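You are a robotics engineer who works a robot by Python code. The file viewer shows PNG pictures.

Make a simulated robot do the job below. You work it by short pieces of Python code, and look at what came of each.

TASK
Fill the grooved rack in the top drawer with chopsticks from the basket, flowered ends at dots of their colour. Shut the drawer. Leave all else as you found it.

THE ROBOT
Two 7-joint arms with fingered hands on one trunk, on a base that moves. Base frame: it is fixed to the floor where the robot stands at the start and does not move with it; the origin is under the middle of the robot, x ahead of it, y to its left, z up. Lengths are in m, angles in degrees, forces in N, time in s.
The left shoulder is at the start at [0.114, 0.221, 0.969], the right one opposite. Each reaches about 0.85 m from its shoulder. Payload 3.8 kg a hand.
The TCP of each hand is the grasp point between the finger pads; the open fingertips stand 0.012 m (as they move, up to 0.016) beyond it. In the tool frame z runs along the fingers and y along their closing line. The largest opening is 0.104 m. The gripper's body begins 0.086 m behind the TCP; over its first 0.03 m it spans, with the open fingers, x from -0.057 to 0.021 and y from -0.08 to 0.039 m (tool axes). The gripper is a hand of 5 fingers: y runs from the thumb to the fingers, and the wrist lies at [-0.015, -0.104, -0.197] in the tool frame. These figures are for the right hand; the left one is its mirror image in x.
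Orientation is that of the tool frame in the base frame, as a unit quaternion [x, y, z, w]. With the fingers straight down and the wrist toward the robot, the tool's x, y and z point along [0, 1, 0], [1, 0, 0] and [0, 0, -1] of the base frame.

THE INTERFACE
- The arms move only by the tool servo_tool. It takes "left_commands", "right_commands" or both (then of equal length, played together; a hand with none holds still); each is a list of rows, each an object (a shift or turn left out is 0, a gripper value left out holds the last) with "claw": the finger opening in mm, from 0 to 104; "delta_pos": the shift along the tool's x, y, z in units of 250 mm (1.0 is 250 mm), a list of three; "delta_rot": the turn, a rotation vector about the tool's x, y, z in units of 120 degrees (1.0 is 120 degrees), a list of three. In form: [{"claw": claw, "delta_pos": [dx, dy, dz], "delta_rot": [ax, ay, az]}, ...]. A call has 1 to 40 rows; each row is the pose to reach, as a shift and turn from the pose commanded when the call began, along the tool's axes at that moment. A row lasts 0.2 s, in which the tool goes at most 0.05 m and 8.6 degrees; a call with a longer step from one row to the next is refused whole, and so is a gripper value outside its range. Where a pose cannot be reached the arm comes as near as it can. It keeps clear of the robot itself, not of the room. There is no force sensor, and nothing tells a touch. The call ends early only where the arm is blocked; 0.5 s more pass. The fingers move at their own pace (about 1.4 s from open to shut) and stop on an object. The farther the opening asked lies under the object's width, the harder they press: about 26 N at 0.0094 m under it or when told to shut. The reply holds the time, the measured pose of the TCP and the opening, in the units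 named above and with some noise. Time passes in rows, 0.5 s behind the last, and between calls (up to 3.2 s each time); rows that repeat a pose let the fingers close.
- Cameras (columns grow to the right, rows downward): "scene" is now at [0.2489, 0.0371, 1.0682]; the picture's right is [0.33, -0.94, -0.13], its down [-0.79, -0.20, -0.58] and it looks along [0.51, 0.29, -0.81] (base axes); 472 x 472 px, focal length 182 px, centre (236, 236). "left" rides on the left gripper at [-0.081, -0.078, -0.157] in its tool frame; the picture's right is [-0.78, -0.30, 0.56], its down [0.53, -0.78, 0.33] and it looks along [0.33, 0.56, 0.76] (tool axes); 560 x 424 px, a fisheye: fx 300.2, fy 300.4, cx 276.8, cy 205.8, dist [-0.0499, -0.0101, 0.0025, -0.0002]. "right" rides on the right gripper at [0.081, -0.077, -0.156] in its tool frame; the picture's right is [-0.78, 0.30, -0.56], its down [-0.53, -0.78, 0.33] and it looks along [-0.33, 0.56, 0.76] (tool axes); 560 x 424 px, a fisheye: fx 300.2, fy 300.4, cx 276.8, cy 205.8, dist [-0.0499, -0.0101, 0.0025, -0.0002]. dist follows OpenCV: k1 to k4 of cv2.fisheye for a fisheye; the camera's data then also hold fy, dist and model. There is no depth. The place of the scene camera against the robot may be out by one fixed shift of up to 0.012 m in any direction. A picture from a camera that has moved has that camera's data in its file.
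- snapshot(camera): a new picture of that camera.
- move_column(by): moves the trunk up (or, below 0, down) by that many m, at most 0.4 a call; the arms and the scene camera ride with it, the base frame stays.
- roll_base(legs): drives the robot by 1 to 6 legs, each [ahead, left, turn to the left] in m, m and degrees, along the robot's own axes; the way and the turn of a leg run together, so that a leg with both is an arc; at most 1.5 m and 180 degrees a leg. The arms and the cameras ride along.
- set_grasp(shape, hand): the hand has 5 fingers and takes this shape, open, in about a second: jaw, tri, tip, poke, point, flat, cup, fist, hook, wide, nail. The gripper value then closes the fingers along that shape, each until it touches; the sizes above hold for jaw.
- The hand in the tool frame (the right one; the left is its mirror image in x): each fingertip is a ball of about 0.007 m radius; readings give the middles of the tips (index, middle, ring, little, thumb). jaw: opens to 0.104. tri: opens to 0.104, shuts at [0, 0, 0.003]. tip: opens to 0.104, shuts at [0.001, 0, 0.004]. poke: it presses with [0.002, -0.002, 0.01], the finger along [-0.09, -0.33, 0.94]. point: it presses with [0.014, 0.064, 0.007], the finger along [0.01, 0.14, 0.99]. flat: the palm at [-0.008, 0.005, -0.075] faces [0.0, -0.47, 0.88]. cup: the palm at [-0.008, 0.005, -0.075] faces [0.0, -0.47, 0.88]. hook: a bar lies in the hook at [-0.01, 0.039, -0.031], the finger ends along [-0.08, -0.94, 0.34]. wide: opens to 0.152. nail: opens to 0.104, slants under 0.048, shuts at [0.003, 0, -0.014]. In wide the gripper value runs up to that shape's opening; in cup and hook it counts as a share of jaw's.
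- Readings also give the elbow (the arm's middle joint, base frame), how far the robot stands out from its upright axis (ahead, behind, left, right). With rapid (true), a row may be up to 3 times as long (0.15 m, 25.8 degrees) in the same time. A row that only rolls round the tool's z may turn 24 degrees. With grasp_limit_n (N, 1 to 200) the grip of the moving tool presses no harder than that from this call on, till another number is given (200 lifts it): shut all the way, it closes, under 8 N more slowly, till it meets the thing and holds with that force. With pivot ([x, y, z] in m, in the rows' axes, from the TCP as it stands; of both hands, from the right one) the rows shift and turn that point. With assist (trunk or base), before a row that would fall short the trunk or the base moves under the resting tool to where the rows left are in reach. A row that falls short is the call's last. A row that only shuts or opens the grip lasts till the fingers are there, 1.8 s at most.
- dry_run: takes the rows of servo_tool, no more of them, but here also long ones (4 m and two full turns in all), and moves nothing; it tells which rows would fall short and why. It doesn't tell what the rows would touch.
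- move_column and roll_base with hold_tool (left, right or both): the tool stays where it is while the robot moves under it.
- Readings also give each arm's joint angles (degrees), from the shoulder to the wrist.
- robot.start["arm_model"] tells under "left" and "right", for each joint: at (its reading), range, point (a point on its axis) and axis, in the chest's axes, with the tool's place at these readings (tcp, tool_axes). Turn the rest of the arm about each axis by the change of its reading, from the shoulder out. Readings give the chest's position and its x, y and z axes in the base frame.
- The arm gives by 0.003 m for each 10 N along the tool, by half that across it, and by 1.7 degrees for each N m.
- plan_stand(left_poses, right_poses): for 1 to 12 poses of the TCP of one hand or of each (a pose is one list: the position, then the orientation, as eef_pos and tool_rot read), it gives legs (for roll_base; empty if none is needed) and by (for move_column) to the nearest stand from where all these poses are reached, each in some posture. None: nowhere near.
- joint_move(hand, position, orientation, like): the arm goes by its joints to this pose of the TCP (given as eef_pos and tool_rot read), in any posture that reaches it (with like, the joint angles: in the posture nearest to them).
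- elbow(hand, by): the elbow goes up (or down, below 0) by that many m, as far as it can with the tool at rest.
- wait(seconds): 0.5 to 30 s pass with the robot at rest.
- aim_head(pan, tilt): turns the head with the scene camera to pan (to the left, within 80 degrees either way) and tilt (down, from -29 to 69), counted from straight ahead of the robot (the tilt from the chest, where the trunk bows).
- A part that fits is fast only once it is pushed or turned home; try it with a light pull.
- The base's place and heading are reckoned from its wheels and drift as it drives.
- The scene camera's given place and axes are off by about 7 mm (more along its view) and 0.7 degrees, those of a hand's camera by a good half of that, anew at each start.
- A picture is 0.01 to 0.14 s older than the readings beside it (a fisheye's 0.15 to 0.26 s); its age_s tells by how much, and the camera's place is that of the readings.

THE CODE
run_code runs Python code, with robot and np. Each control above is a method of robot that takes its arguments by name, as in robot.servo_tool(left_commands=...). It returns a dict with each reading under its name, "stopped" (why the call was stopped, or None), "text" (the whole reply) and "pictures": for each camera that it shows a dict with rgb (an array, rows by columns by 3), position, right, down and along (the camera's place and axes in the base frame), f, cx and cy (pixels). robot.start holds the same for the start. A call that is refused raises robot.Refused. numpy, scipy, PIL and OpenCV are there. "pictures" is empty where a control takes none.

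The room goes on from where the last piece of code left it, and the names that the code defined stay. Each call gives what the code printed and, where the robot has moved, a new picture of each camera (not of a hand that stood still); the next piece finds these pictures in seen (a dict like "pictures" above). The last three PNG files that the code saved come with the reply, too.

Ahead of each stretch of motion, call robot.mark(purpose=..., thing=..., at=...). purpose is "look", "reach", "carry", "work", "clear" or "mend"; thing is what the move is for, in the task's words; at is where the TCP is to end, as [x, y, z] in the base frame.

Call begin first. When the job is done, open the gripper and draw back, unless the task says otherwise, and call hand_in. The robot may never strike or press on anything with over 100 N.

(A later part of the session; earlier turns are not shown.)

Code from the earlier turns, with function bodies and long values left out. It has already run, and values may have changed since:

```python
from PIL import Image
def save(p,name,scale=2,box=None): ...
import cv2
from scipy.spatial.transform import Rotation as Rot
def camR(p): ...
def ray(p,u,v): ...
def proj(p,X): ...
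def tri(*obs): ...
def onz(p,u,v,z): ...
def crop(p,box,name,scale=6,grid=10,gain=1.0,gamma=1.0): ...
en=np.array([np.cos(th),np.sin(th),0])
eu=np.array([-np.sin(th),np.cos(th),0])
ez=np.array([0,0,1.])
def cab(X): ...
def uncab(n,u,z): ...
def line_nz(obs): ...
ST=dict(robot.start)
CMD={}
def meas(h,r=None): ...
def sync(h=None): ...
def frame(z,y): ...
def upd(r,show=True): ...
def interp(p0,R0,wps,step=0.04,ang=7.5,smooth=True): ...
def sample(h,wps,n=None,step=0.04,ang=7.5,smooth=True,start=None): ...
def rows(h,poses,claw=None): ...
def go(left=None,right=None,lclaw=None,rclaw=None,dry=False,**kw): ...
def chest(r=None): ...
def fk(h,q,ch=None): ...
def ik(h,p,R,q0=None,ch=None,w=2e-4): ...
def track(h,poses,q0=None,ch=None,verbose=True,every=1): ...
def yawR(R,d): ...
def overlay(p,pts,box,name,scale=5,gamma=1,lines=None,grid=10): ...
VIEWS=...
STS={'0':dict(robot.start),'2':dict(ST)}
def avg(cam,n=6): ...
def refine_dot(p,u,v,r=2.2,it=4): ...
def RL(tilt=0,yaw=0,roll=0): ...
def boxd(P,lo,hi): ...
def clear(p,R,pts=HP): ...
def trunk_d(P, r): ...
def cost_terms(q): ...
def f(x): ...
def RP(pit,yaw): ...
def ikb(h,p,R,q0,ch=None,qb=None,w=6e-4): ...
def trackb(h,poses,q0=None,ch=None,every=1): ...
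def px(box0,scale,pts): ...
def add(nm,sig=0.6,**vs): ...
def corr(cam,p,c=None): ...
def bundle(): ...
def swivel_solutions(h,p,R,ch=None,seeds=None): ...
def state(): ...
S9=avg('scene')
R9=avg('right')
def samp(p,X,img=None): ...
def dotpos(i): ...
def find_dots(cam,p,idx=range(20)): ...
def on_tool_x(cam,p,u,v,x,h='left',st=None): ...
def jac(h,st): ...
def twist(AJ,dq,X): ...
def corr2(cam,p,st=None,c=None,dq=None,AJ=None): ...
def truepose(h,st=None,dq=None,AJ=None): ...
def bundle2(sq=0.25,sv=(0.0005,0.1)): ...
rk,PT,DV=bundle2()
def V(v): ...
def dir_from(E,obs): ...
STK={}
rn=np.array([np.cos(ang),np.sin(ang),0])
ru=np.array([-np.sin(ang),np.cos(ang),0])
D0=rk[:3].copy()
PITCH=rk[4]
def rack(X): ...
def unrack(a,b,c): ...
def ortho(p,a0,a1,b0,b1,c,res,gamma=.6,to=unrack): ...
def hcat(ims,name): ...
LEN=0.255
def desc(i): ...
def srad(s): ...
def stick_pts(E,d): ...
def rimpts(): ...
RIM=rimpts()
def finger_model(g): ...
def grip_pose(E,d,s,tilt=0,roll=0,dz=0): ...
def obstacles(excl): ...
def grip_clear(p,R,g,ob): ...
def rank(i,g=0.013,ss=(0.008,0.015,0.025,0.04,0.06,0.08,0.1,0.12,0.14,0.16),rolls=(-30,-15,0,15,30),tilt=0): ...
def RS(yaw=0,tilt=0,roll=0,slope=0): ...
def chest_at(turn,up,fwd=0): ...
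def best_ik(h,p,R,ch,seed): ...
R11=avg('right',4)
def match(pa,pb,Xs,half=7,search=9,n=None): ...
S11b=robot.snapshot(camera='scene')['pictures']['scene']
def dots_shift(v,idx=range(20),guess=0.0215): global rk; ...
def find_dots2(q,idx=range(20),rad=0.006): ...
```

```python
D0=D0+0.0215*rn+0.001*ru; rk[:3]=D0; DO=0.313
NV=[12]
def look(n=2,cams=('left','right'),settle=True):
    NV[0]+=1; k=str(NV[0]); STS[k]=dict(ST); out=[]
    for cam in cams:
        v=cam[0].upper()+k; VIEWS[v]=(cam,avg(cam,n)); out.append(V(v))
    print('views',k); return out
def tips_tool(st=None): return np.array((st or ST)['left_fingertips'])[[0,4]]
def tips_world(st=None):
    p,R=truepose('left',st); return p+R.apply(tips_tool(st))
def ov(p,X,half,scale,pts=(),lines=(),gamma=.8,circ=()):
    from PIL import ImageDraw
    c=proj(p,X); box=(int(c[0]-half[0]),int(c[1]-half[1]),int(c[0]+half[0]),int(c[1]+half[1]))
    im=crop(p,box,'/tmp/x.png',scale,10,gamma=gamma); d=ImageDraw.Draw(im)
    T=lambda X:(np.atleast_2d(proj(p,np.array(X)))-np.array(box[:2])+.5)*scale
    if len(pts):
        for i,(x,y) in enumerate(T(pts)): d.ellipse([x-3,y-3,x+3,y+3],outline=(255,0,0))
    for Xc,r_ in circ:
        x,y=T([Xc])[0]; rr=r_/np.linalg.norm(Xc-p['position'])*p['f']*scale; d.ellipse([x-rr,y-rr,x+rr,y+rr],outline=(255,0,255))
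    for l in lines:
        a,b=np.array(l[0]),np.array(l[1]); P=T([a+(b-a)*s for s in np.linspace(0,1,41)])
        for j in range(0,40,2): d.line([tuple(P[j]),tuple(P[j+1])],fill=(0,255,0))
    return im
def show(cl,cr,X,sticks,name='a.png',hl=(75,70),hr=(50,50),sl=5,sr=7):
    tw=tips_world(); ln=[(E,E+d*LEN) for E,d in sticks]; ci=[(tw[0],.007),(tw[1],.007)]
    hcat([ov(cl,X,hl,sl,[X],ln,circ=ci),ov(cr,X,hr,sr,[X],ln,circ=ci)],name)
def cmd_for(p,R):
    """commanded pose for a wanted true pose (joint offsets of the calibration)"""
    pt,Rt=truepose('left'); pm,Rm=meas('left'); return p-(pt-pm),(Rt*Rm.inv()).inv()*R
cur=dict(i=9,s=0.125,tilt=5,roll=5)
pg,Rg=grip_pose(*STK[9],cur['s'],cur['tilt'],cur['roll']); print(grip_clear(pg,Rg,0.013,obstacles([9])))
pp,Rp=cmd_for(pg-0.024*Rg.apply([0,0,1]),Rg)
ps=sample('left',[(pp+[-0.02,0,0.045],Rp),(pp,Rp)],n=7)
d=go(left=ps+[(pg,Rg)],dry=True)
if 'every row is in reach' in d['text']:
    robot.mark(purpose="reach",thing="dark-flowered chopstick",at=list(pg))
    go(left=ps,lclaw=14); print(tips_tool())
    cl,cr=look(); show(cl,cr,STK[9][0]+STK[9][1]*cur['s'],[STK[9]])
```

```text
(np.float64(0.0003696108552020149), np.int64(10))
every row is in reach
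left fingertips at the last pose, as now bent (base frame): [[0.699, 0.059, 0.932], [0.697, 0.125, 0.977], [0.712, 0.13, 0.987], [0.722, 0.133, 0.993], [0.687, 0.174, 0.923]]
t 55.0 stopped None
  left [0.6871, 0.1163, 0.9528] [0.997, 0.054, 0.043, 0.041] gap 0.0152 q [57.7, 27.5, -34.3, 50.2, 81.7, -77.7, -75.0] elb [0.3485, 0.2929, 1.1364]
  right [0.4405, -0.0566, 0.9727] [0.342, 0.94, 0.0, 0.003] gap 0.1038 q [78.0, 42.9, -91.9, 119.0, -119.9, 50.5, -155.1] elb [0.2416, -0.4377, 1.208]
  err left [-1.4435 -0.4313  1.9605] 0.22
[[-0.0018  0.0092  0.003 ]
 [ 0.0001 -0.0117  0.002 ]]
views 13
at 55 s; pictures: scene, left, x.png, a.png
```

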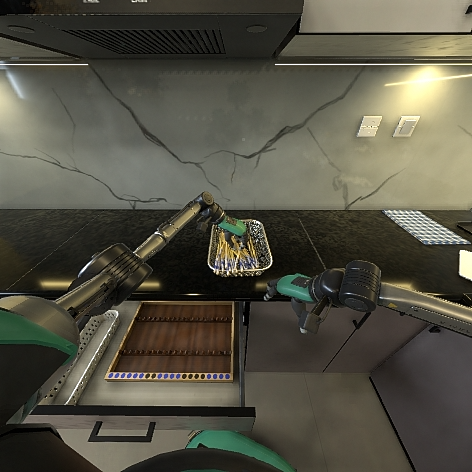

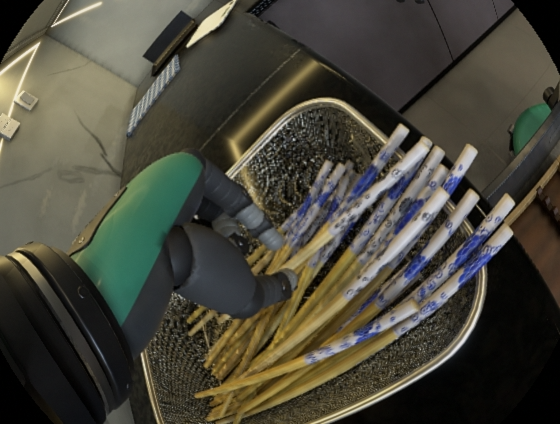

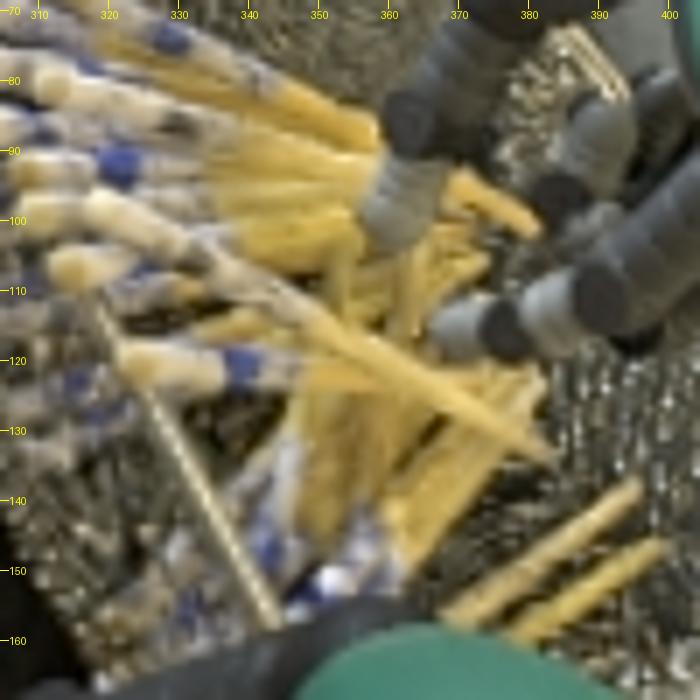

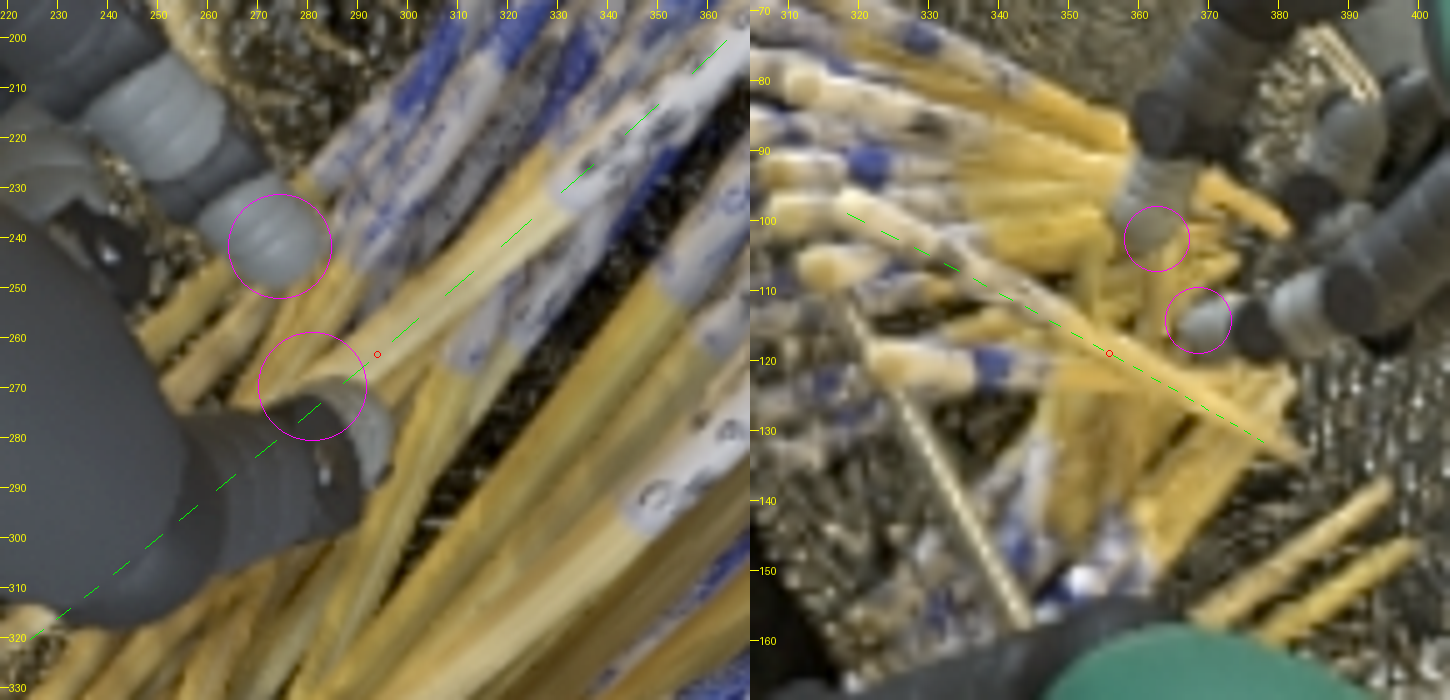

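```python
def crop(p,box,name=None,scale=6,grid=10,gain=1.0,gamma=1.0):
    from PIL import ImageDraw
    a=p['rgb'] if isinstance(p,dict) else p
    a=(np.clip((a/255.)**gamma*gain,0,1)*255).astype(np.uint8)
    im=Image.fromarray(a).crop(box); im=im.resize((int(im.width*scale),int(im.height*scale)),Image.BICUBIC)
    d=ImageDraw.Draw(im)
    if grid:
        for x in range((box[0]//grid+1)*grid,box[2],grid):
            X=(x-box[0]+.5)*scale; d.line([X,0,X,8],fill=(255,255,0)); d.text((X-8,9),str(x),fill=(255,255,0))
        for y in range((box[1]//grid+1)*grid,box[3],grid):
            Y=(y-box[1]+.5)*scale; d.line([0,Y,8,Y],fill=(255,255,0)); d.text((9,Y-5),str(y),fill=(255,255,0))
    if name and not name.startswith('/tmp'): im.save(name)
    return im
def plane(p,a,b):
    o,d1=ray(p,*a);_,d2=ray(p,*b); n=np.cross(d1,d2); return o,n/np.linalg.norm(n)
def line2(pl1,pl2,near):
    (o1,n1),(o2,n2)=pl1,pl2; d=np.cross(n1,n2); d/=np.linalg.norm(d); d=d if d@en>0 else -d
    X=np.linalg.solve(np.array([n1,n2,d]),[n1@o1,n2@o2,d@near]); return X,d
M,e=tri((cl,279.5,258.5),(cr,365.7,107.7)); pt,Rt=truepose('left'); print('mid in tool',Rt.inv().apply(M-pt),e)
X,d=line2(plane(cl,(329,229.7),(294,262.3)),plane(cr,(349.5,113.7),(383,133.7)),STK[9][0]+STK[9][1]*cur['s'])
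print('stick',cab(X),'vs',cab(STK[9][0]+STK[9][1]*cur['s']),np.degrees(np.arctan2(d@eu,d@en)),np.degrees(np.arcsin(-d[2])))
print('rel in tool',Rt.inv().apply(X-M))
```

```text
mid in tool [-0.0004 -0.0029  0.0028] [0.0009, 0.0009]
stick [ 0.1325 -0.2912  0.9261] vs [ 0.1318 -0.2919  0.9241] -6.168959899310174 16.46252476672346
rel in tool [0.0032 0.002  0.0243]
at 55 s; pictures: none, as the robot has not moved
```

```python
def grab(rel,g=14,force=12,lift=0.055,back=0.01,dR=None,prof=(0.4,0.75,0.95,1.0),rise_tilt=0):
    p0,R0=CMD['left']; R1=R0 if dR is None else dR*R0
    p1=p0+R0.apply(rel); lat=R0.apply([rel[0],rel[1],0]); ax=p1-p0-lat
    ps=[(p0+lat*min(1,f*2)+ax*f,R1) for f in prof]; cl_=[g]*len(ps)
    ps.append(ps[-1]); cl_.append(0)
    hs=[h for h in(0.005,0.013,0.025,0.04,0.055,0.07,0.09,0.11) if h<lift-0.003]+[lift]
    for h in hs:
        f=h/lift; ps.append((p1+ez*h-en*back*f*f,Rot.from_rotvec(-eu*np.radians(rise_tilt*f*f))*R1)); cl_.append(0)
    r=go(left=ps,lclaw=cl_,grasp_limit_n=force); print(tips_tool()); return p1,R1
robot.mark(purpose="reach",thing="dark-flowered chopstick",at=list(pg))
pG,RG=grab([0,0.0015,0.0248])
cl,cr=look()
hcat([crop(cl,(100,60,480,400),None,2.6,20,gamma=.8),crop(cr,(280,20,440,170),None,4.5,20,gamma=.8)],'a.png')
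```

```text
t 58.4 stopped None
  left [0.6816, 0.1109, 0.9811] [0.997, 0.054, 0.043, 0.04] gap 0.0 q [58.0, 28.7, -33.4, 55.7, 81.0, -79.9, -70.1] elb [0.3488, 0.2966, 1.1389]
  right [0.4405, -0.0567, 0.9726] [0.343, 0.939, 0.0, 0.003] gap 0.1038 q [78.0, 42.9, -91.9, 118.9, -119.8, 50.5, -155.1] elb [0.2416, -0.4377, 1.208]
  err left [ 0.3979 -0.4097 -0.2413] 0.19
[[-0.0019  0.0046  0.0041]
 [ 0.0008 -0.0043  0.0024]]
views 14
at 59 s; pictures: scene, left, a.png
```

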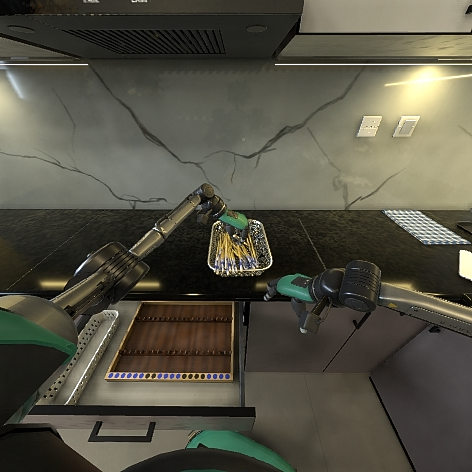

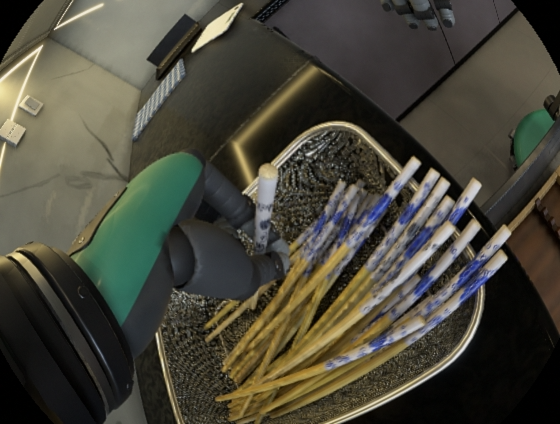

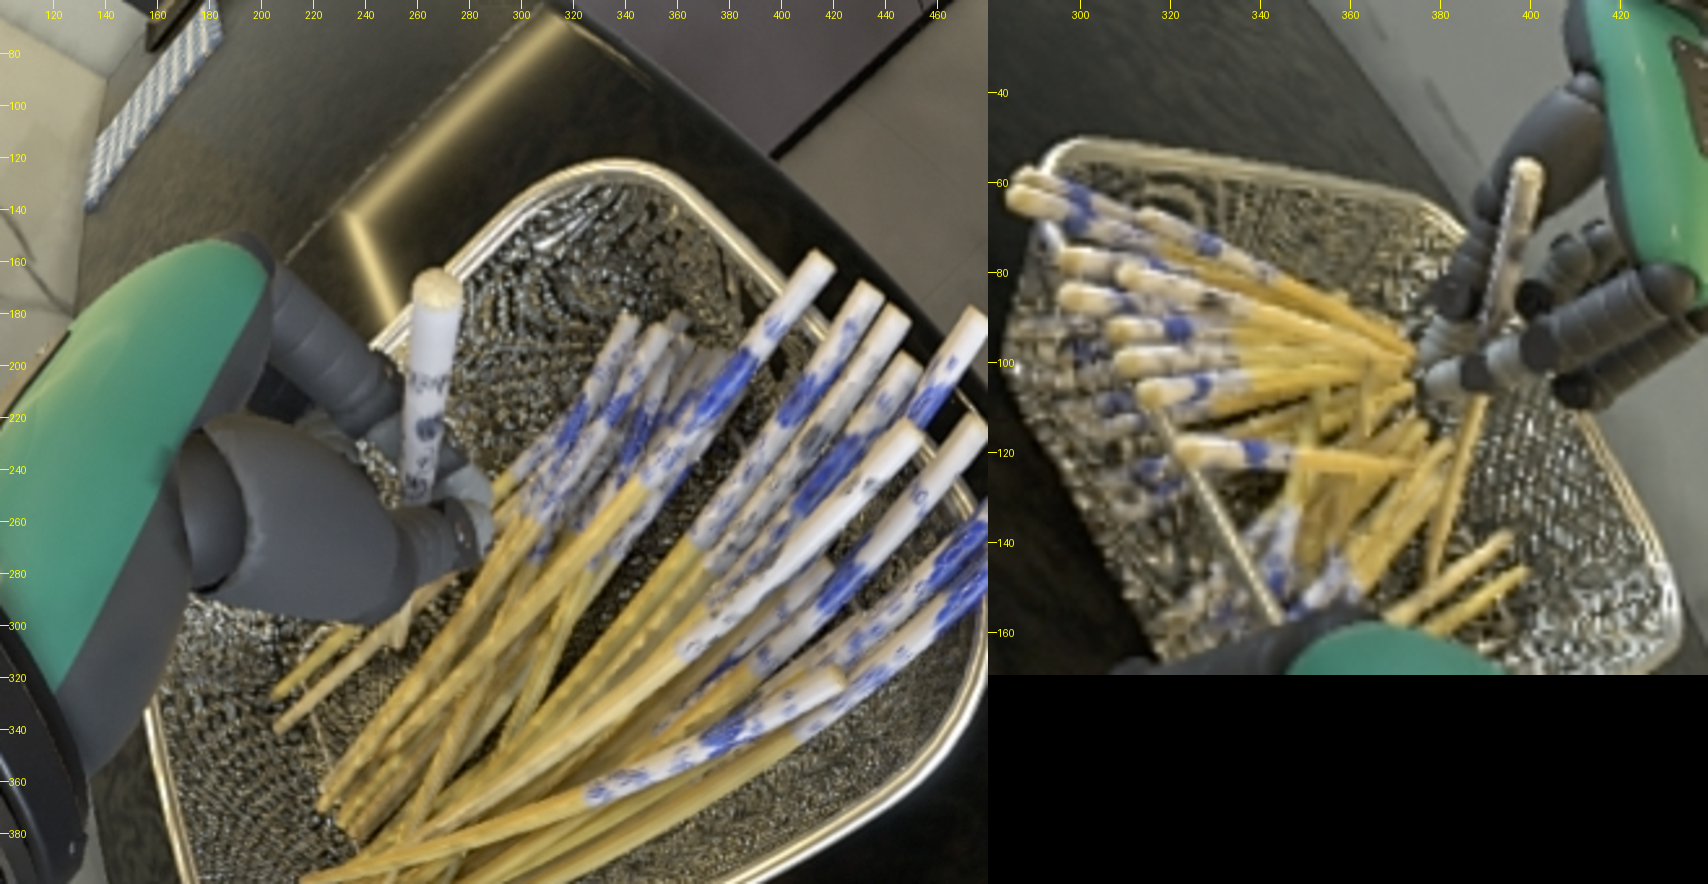

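```python
pt,Rt=truepose('left')
E,e1=tri((cl,267.5,171),(cr,399,57.5)); T,e2=tri((cl,253,309),(cr,378.3,148))
print(cab(E),e1,cab(T),e2,'len',np.linalg.norm(T-E))
Et,Tt=Rt.inv().apply(E-pt),Rt.inv().apply(T-pt); dt=(Tt-Et)/np.linalg.norm(Tt-Et); s0=(np.array([0,0,0.003])-Et)@dt
print('tool',Et,Tt,dt,'closest',Et+dt*s0,s0, 'at x=0',Et+dt*(-Et[0]/dt[0]))
cs=V('S11') 
cs=corr('scene',seen['scene'])
hcat([crop(cl,(200,150,320,320),None,5.5,10,gamma=.5),crop(cr,(360,40,430,160),None,8,10,gamma=.5),crop(cs,(210,200,270,270),None,8,10,gamma=.6)],'a.png')
```

```text
[ 0.0696 -0.2759  1.0537] [0.0003, 0.0003] [ 0.2435 -0.3326  0.8749] [0.003, 0.003] len 0.2557962459871867
tool [-0.047  -0.0064 -0.0773] [0.1162 0.018  0.1181] [0.6379 0.0953 0.7642] closest [ 0.0117  0.0024 -0.0071] 0.09195654421889826 at x=0 [-0.      0.0007 -0.0211]
at 59 s; pictures: a.png
```

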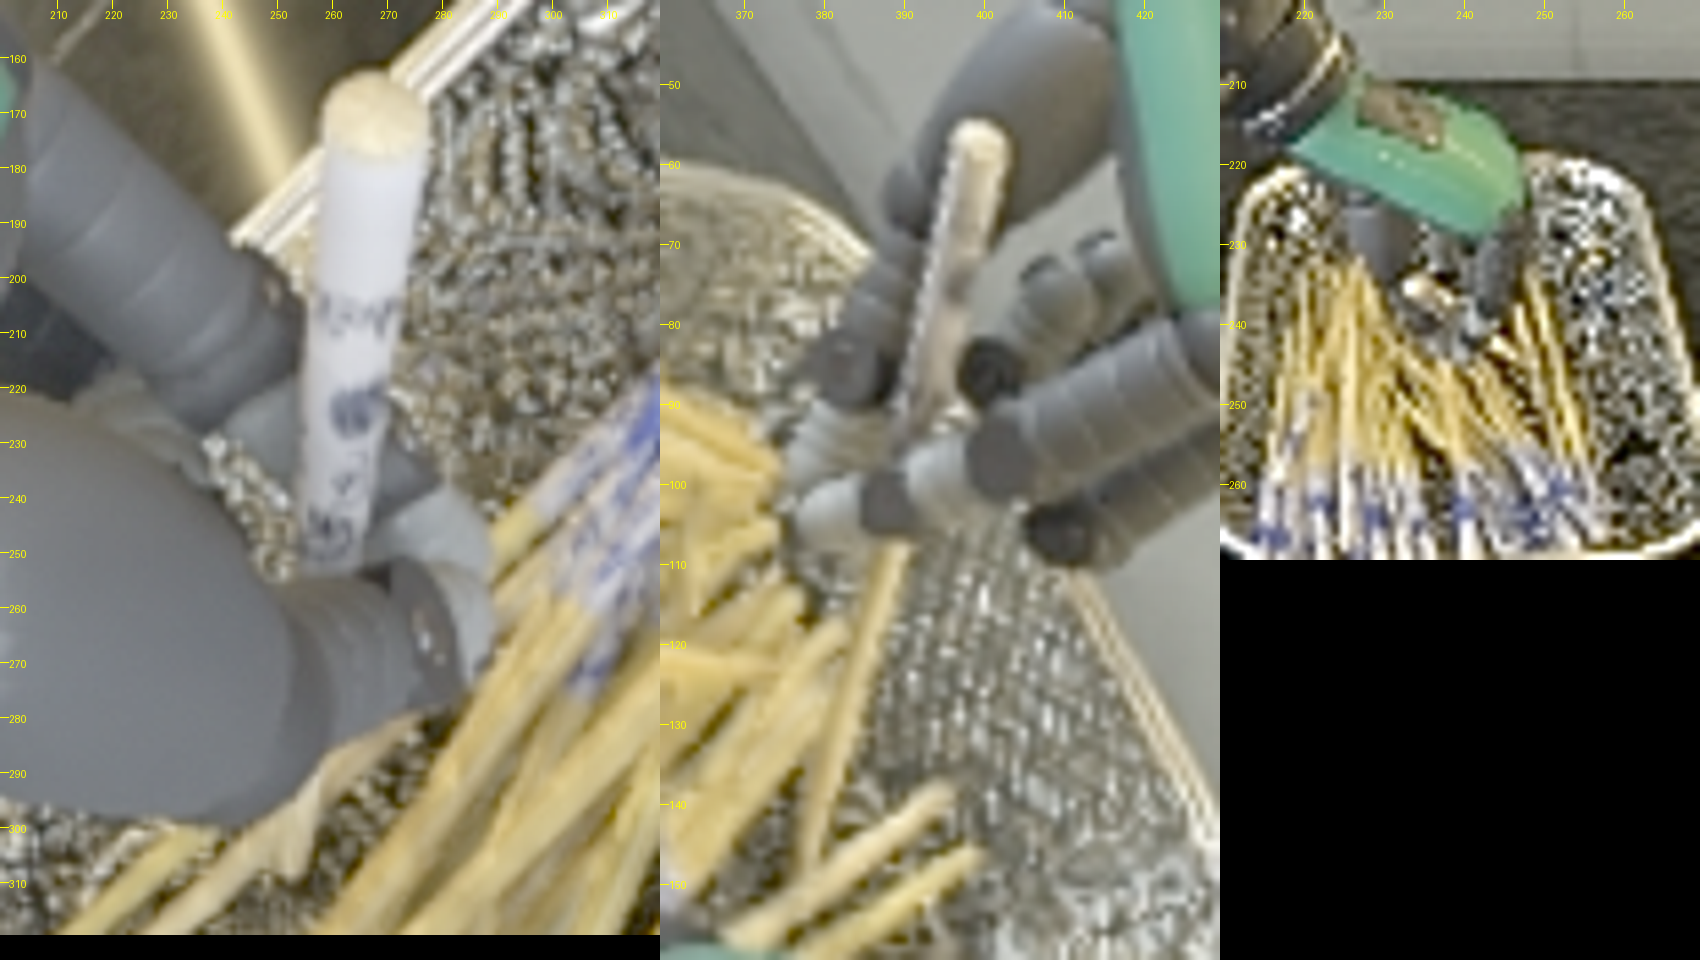

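```python
LEN=0.256
Tc=cab(T); ps=[]; cl_=[]
for f in np.array([0.08,0.22,0.4,0.58,0.75,0.89,0.97,1.0]):
    th_=np.radians(44+(16.6-44)*f); yw=np.radians(-18+(5-(-18))*f); rad=0.173+0.012*f
    d=np.cos(th_)*(np.cos(yw)*en+np.sin(yw)*eu)-np.sin(th_)*ez
    P=T-d*rad; R=RS(-7+12*f,5*(1-f),5*(1-f),15)
    ps.append(cmd_for(P-R.apply([0.006*(1-f),0.0,-0.014+0.007*f]),R)); cl_.append(0)
print([np.round(cab(p),3).tolist() for p,R in ps],cab(CMD['left'][0]))
pE,RE=ps[-1]
ps+=[ps[-1]]+[(pE+ez*h,RE) for h in(0.008,0.02,0.03)]; cl_+=[15]*4
print(grip_clear(pE,RE,0.015,obstacles([9])))
robot.mark(purpose="mend",thing="dark-flowered chopstick",at=list(ps[-1][0]))
go(left=ps,lclaw=cl_); print(tips_tool())
cl,cr=look(); STK[9]=(T-d*LEN,d); show(cl,cr,STK[9][0]+STK[9][1]*0.06,[STK[9]])
```

```text
[[0.113, -0.298, 0.977], [0.103, -0.303, 0.97], [0.092, -0.311, 0.96], [0.082, -0.321, 0.95], [0.074, -0.332, 0.938], [0.069, -0.341, 0.929], [0.066, -0.347, 0.923], [0.066, -0.349, 0.921]] [ 0.1197 -0.294   0.9813]
(np.float64(0.009297147541963558), np.int64(10))
t 62.1 stopped None
  left [0.6407, 0.046, 0.9512] [0.99, 0.144, -0.002, 0.0] gap 0.0164 q [51.6, 28.3, -39.4, 70.9, 72.6, -73.5, -44.5] elb [0.3311, 0.2937, 1.1089]
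  right [0.4404, -0.0567, 0.9727] [0.343, 0.939, 0.0, 0.003] gap 0.1038 q [78.0, 42.9, -92.0, 118.9, -119.9, 50.5, -155.1] elb [0.2416, -0.4377, 1.208]
  err left [ 0.9186 -0.2084  0.5904] 0.24
[[-0.0008  0.0142  0.0033]
 [ 0.0005 -0.0162  0.003 ]]
views 15
at 62 s; pictures: scene, left, a.png
```

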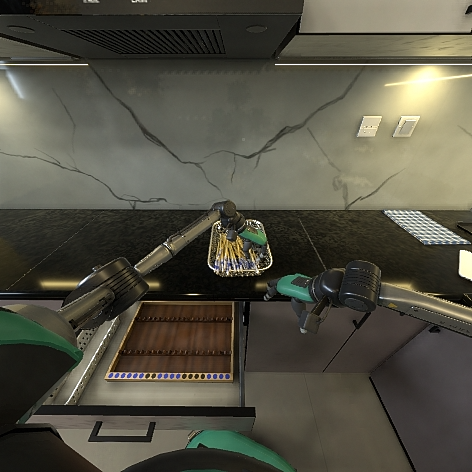

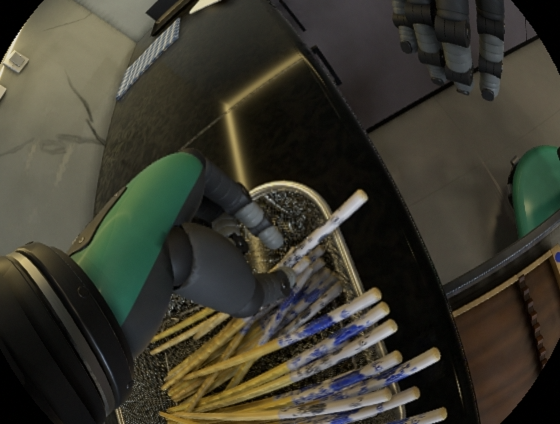

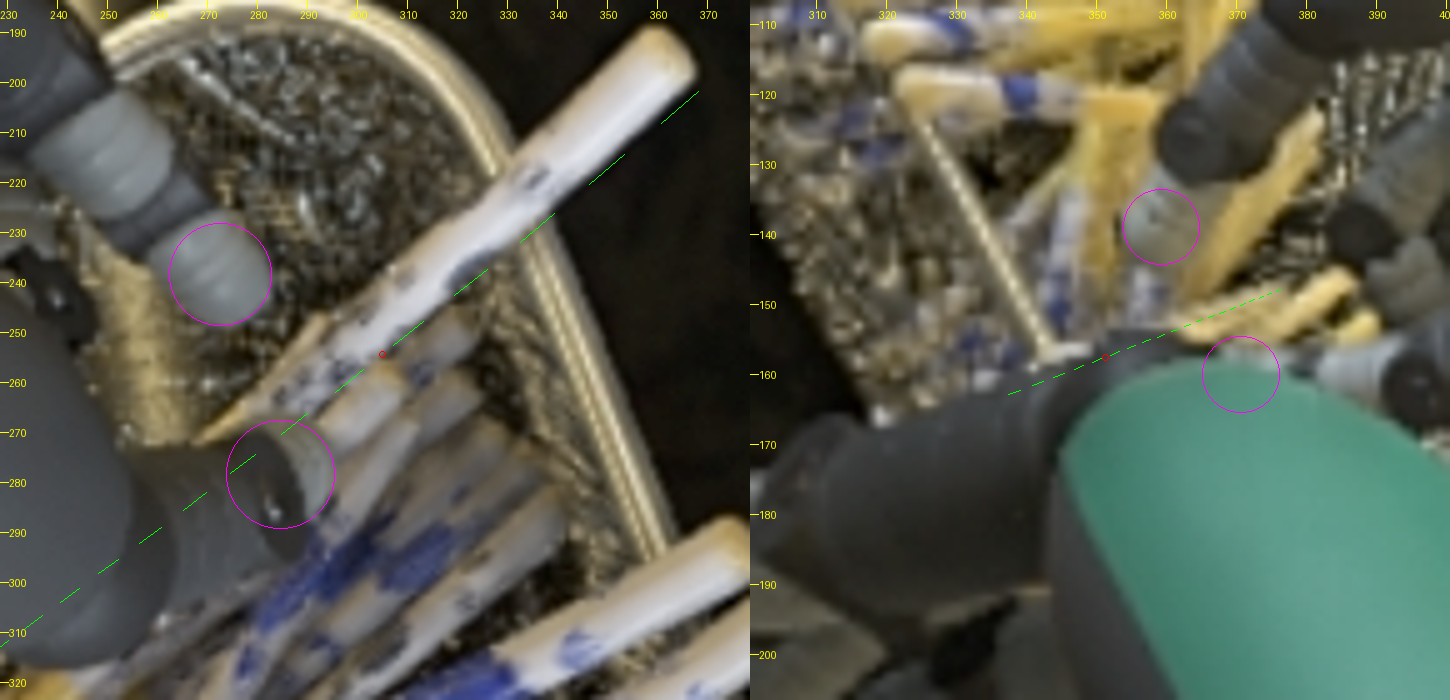

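```python
def perturb(p,x,c):
    q=dict(p); W=cv2.Rodrigues(np.array(x[3:6],float))[0]
    q['position']=c+W@(p['position']-c)+x[:3]
    for k in('right','down','along'): q[k]=W@p[k]
    return q
def ridge_obs(q,P,w=6,step=6):
    """centre of the bright rim across its projected curve"""
    g=cv2.GaussianBlur(q['rgb'].astype(np.float32).mean(2),(0,0),1.3); uv=proj(q,P); out=[]
    for i in range(0,len(P)-1,step):
        t=uv[i+1]-uv[i]; t/=np.linalg.norm(t); n=np.array([-t[1],t[0]]); a=uv[i]
        if not(10<a[0]<550 and 10<a[1]<414) or np.hypot(a[0]-277,a[1]-206)>290: continue
        s=np.arange(-w-5,w+5.01,0.25); pts=(a+s[:,None]*n).astype(np.float32); v=cv2.remap(g,pts[None,:,0],pts[None,:,1],cv2.INTER_LINEAR)[0]
        out.append((i,a,n,s,v))
    return out
pt,Rt=truepose('left')
mm=match(V('L13'),cl,[PT[('e',i)] for i in (10,6,5,4,3,8,2,1)],half=9,search=12)
for i,m in zip((10,6,5,4,3,8,2,1),mm): print(i,None if m is None else np.round(np.r_[np.array(m[:2])-proj(cl,PT[('e',i)]),m[2]],1))
from PIL import ImageDraw
def draw_on(p,box,scale,curves=(),pts=(),gamma=.8,grid=10):
    im=crop(p,box,None,scale,grid,gamma=gamma); d=ImageDraw.Draw(im)
    T_=lambda X:(np.atleast_2d(proj(p,np.array(X)))-np.array(box[:2])+.5)*scale
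    for c in curves:
        for x,y in T_(c): d.point((x,y),fill=(0,255,0)); d.point((x+1,y),fill=(0,255,0))
    for i,X in pts:
        x,y=T_([X])[0]; d.ellipse([x-3,y-3,x+3,y+3],outline=(255,0,0)); d.text((x+5,y-5),str(i),fill=(255,60,60))
    return im
draw_on(cl,(230,170,460,424),5,[RIM],[(i,PT[('e',i)]) for i in(10,6,5,4,3,8,2,1)]).save('a.png')
```

```text
10 [-2.2  0.6  0.9]
6 [-3.7  5.4  0.8]
5 None
4 [-0.7 -1.   0.7]
3 [ 0.7 -2.   1. ]
8 [-2.1  5.9  0.6]
2 [ 1.  -2.6  0.9]
1 [ 1.2 -1.8  0.9]
at 62 s; pictures: a.png
```

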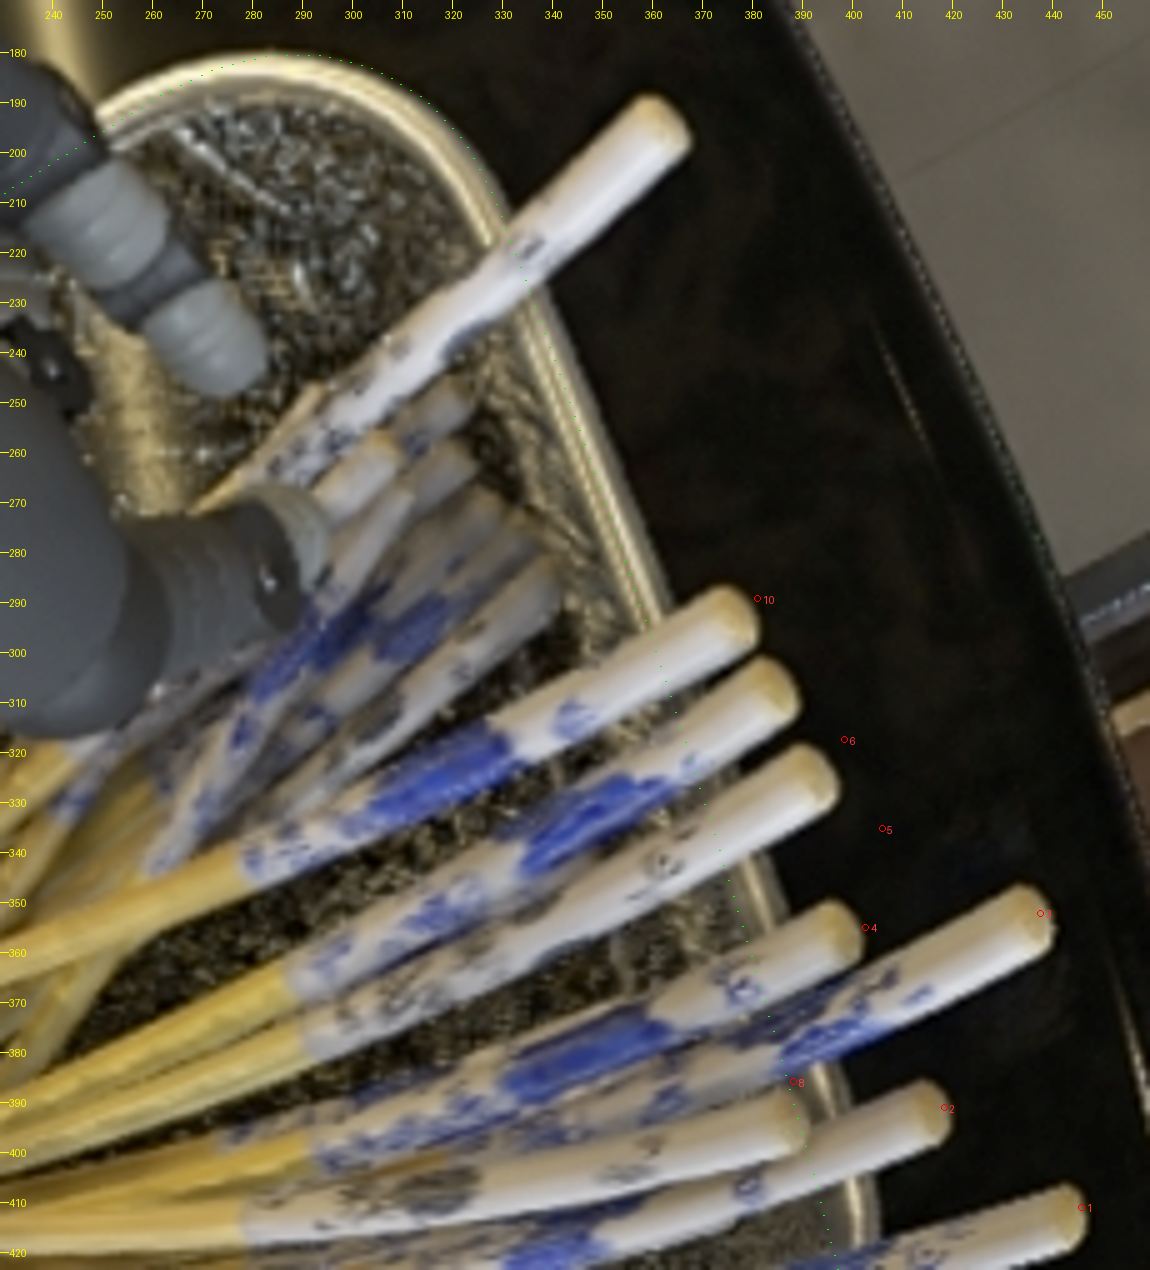

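```python
def leaning(cl,e_px,mid_px,slope):
    """stick resting on the near rim: axis passes z=0.946 at n=0.027"""
    k=np.tan(np.radians(slope)); out=[]
    for uv in(e_px,mid_px):
        o,d=ray(cl,*uv); oc=cab(o); t=(0.946-k*(oc[0]-0.027)-oc[2])/(d[2]+k*(d@en)); out.append(o+t*d)
    d=out[1]-out[0]; return out[0],d/np.linalg.norm(d)
STK[9]=leaning(cl,(363,193),(284,262.5),17.5); desc(9)
print('check in right view',proj(cr,STK[9][0]+STK[9][1]*np.array([[0.02],[0.04],[0.13],[0.2],[0.256]])))
PINCH=np.array([-0.0005,-0.0012,0.003])
def rel_to(X,st=None):
    pt,Rt=truepose('left',st); return Rt.inv().apply(X-pt)-PINCH
X=STK[9][0]+STK[9][1]*0.058; rel=rel_to(X); print(rel,cab(X))
robot.mark(purpose="reach",thing="dark-flowered chopstick",at=list(X))
pG,RG=grab(rel-[0,0,0.0007],g=15,force=4,lift=0.025,back=0.0)
cl,cr=look()
hcat([crop(cl,(200,150,400,340),None,4,10,gamma=.7),crop(cr,(310,90,420,180),None,7,10,gamma=.7)],'a.png')
```

```text
9 [-0.0011 -0.3573  0.9549] yaw 5.4 slope 17.4 tip [ 0.242  -0.3342  0.8782]
check in right view [[347.6934 160.9543]
 [351.7878 159.1715]
 [365.8041 153.0874]
 [373.3901 149.8068]
 [378.1369 147.7585]]
[-0.0139  0.0034  0.011 ] [ 0.0539 -0.3521  0.9375]
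t 64.7 stopped None
  left [0.6274, 0.0386, 0.9672] [0.99, 0.144, -0.001, 0.0] gap 0.0053 q [50.7, 29.6, -39.0, 76.4, 72.1, -74.8, -40.7] elb [0.3296, 0.3065, 1.1077]
  right [0.4404, -0.0567, 0.9727] [0.343, 0.939, 0.0, 0.003] gap 0.1038 q [78.0, 42.9, -92.0, 118.9, -119.9, 50.5, -155.1] elb [0.2416, -0.4377, 1.208]
  err left [-0.0739 -0.3744  1.9076] 0.15
[[-0.0006  0.0081  0.004 ]
 [ 0.     -0.0105  0.0031]]
views 16
at 65 s; pictures: scene, left, a.png
```

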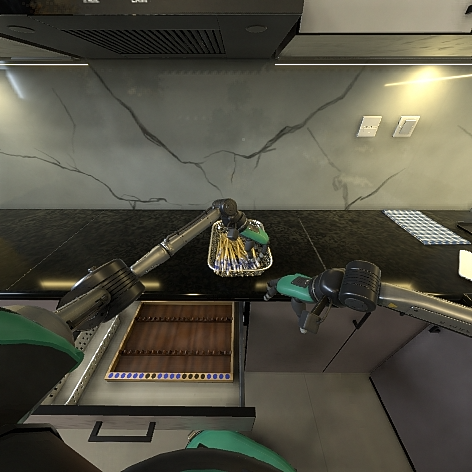

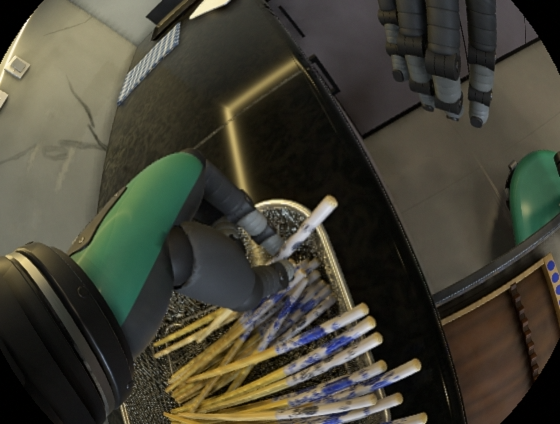

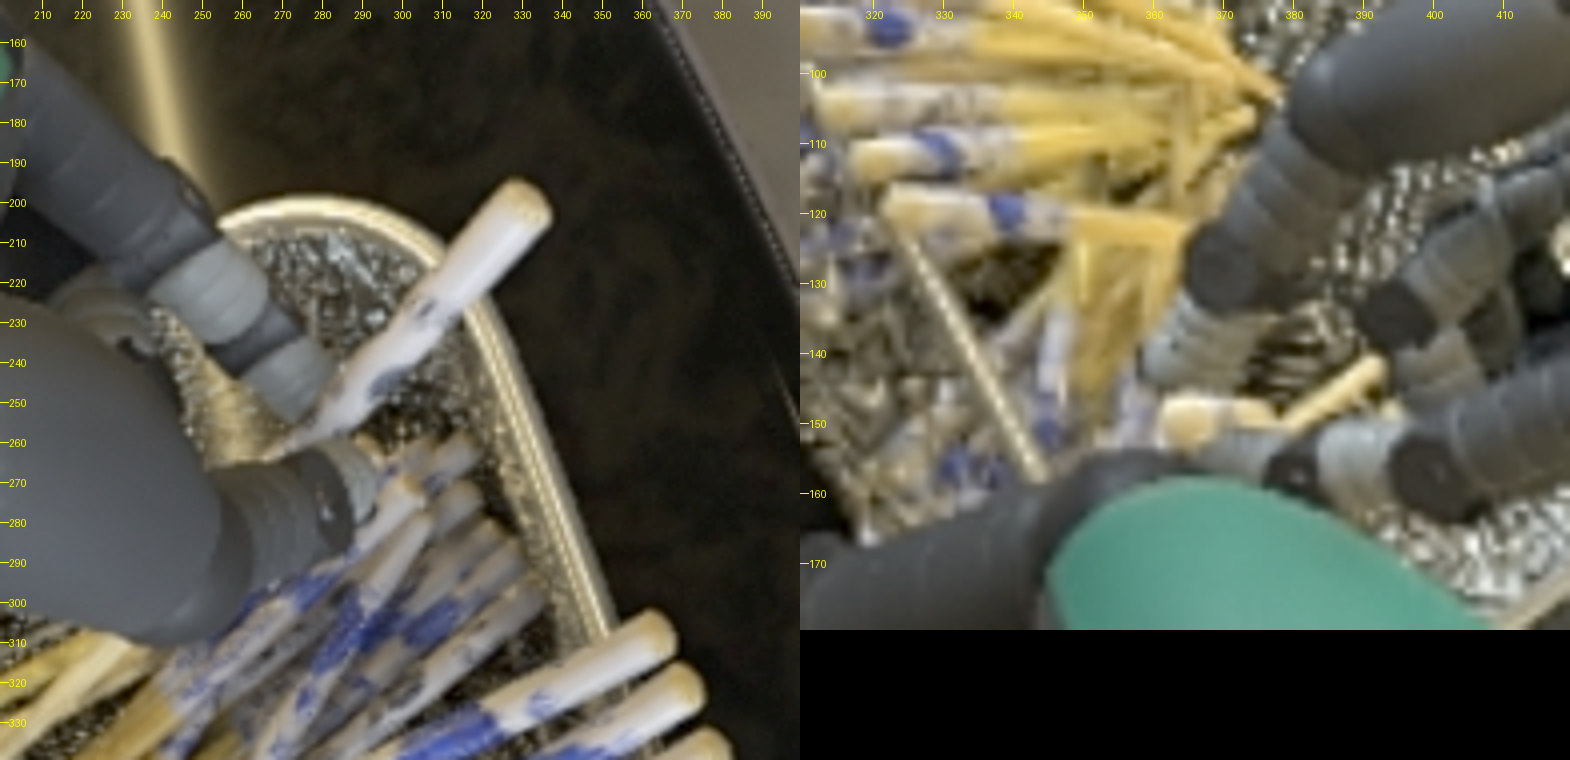

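```python
def held(cl,cr,eL,eR,farL=None,st=None):
    pt,Rt=truepose('left',st); E,e=tri((cl,*eL),(cr,*eR)); Et=Rt.inv().apply(E-pt); pin=tips_tool(st).mean(0)
    d=pin-Et; s=np.linalg.norm(d); d/=s
    print('end in tool',Et,e,'s',round(s,4),'dir',d,'yaw',round(np.degrees(np.arctan2(d[1],d[0])),1),'pitch',round(np.degrees(np.arcsin(d[2])),1))
    return E,Rt.apply(d)
E,d=held(cl,cr,(332.5,198.5),(365,150.5)); print(cab(E+d*LEN))
draw_on(cl,(130,170,350,400),5,[E+d*np.linspace(0,LEN,60)[:,None]]).save('a.png')
```

```text
end in tool [-0.0552  0.0002 -0.019 ] [0.0, 0.0] s 0.0594 dir [ 0.9247 -0.0229  0.38  ] yaw -1.4 pitch 22.3
[ 0.234  -0.3318  0.8892]
at 65 s; pictures: a.png
```

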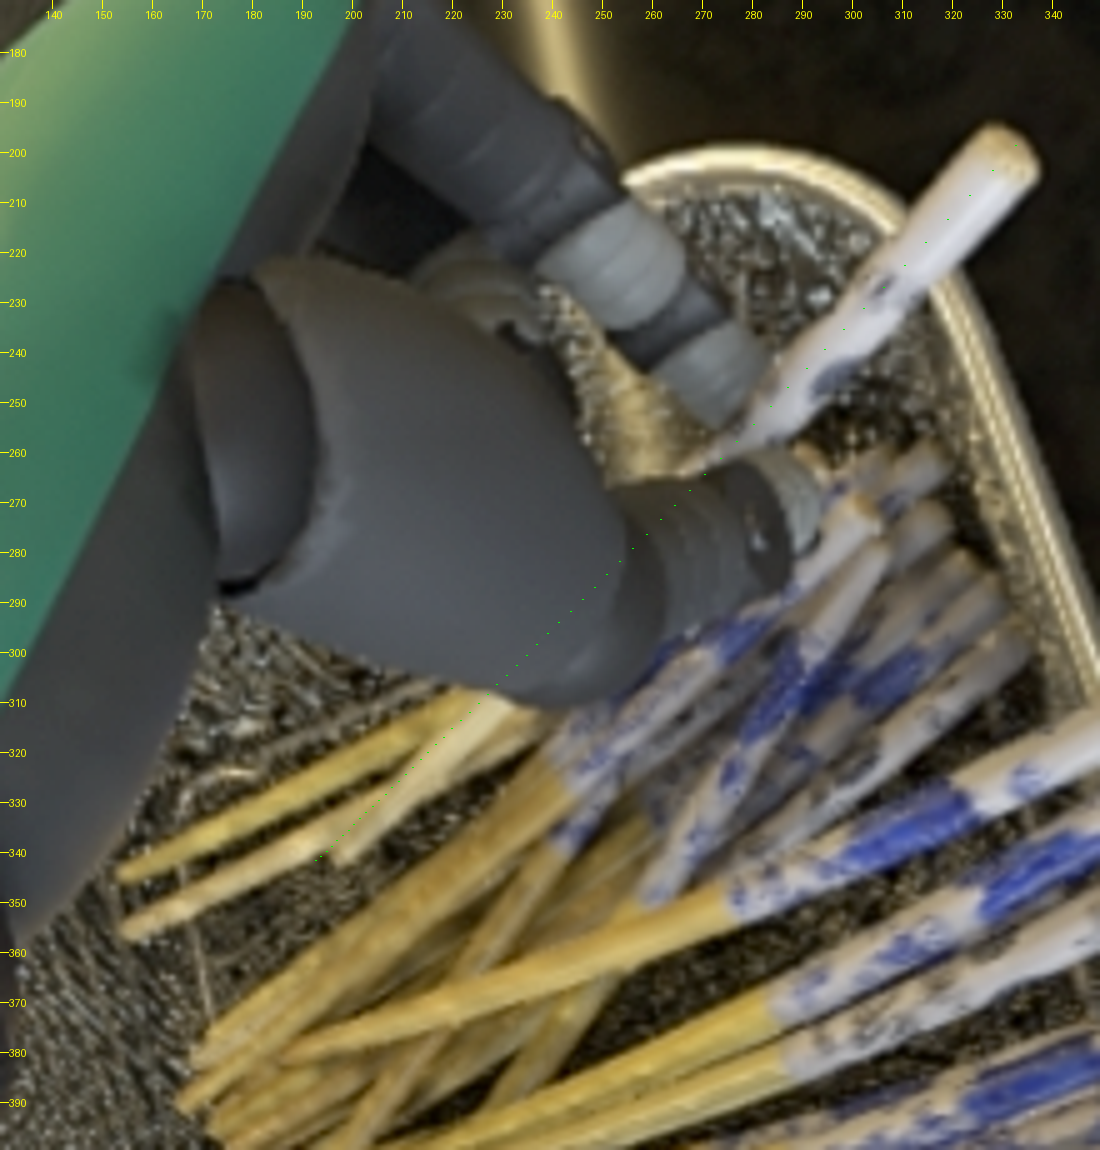

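```python
def tip_from(cl,E,uv,L=None):
    L=L or LEN; o,d=ray(cl,*uv); w=o-E; b=w@d; t=-b+np.sqrt(b*b-(w@w-L*L)); return o+t*d
T2=tip_from(cl,E,(196.7,341.8)); d2=(T2-E)/LEN; pt,Rt=truepose('left'); dt=Rt.inv().apply(d2); Et=Rt.inv().apply(E-pt)
print(cab(T2),'pitch',np.degrees(np.arcsin(dt[2])),'yaw',np.degrees(np.arctan2(dt[1],dt[0])),'at x=0',Et-dt*Et[0]/dt[0])
print('tip before (from view 15)'); c15=V('L15')
hcat([crop(c15,(140,290,260,380),None,6,10,gamma=.7),crop(cl,(140,290,260,380),None,6,10,gamma=.7)],'a.png')
print(proj(c15,T2),proj(c15,T), proj(cl,T))
```

```text
[ 0.2319 -0.3315  0.8846] pitch 23.4623539896957 yaw -1.5620458734657048 at x=0 [ 0.     -0.0013  0.005 ]
tip before (from view 15)
[194.0189 336.3317] [193.8218 337.4936] [196.4322 342.6957]
at 65 s; pictures: a.png
```

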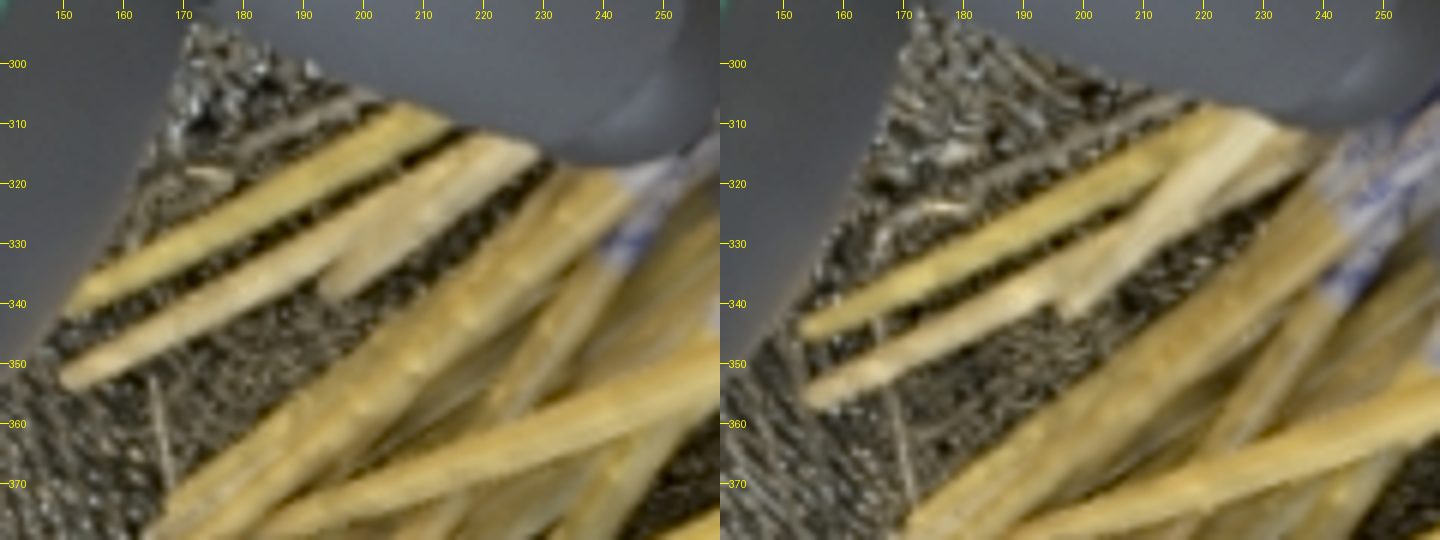

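```python
p0,R0=CMD['left']
robot.mark(purpose="carry",thing="dark-flowered chopstick",at=list(p0+ez*0.035))
ps=[(p0,R0)]+[(p0+ez*h,R0) for h in(0.006,0.016,0.027,0.035)]
go(left=ps,lclaw=0,grasp_limit_n=10); print(tips_tool())
cl,cr=look(1)
hcat([crop(cl,(150,150,370,380),None,3.6,10,gamma=.7),crop(cr,(330,80,430,170),None,7,10,gamma=.7)],'a.png')
```

```text
t 66.1 stopped None
  left [0.6279, 0.0384, 1.0023] [0.99, 0.144, -0.002, 0.0] gap 0.0038 q [53.6, 29.9, -38.2, 78.0, 72.7, -78.3, -38.1] elb [0.3335, 0.302, 1.121]
  right [0.4404, -0.0567, 0.9727] [0.343, 0.939, 0.0, 0.003] gap 0.1038 q [78.0, 42.9, -92.0, 118.9, -119.9, 50.5, -155.1] elb [0.2416, -0.4377, 1.208]
  err left [ 0.4261 -0.5744  2.0076] 0.24
[[-0.0033  0.007   0.0038]
 [ 0.0007 -0.0093  0.0027]]
views 17
at 66 s; pictures: scene, left, a.png
```

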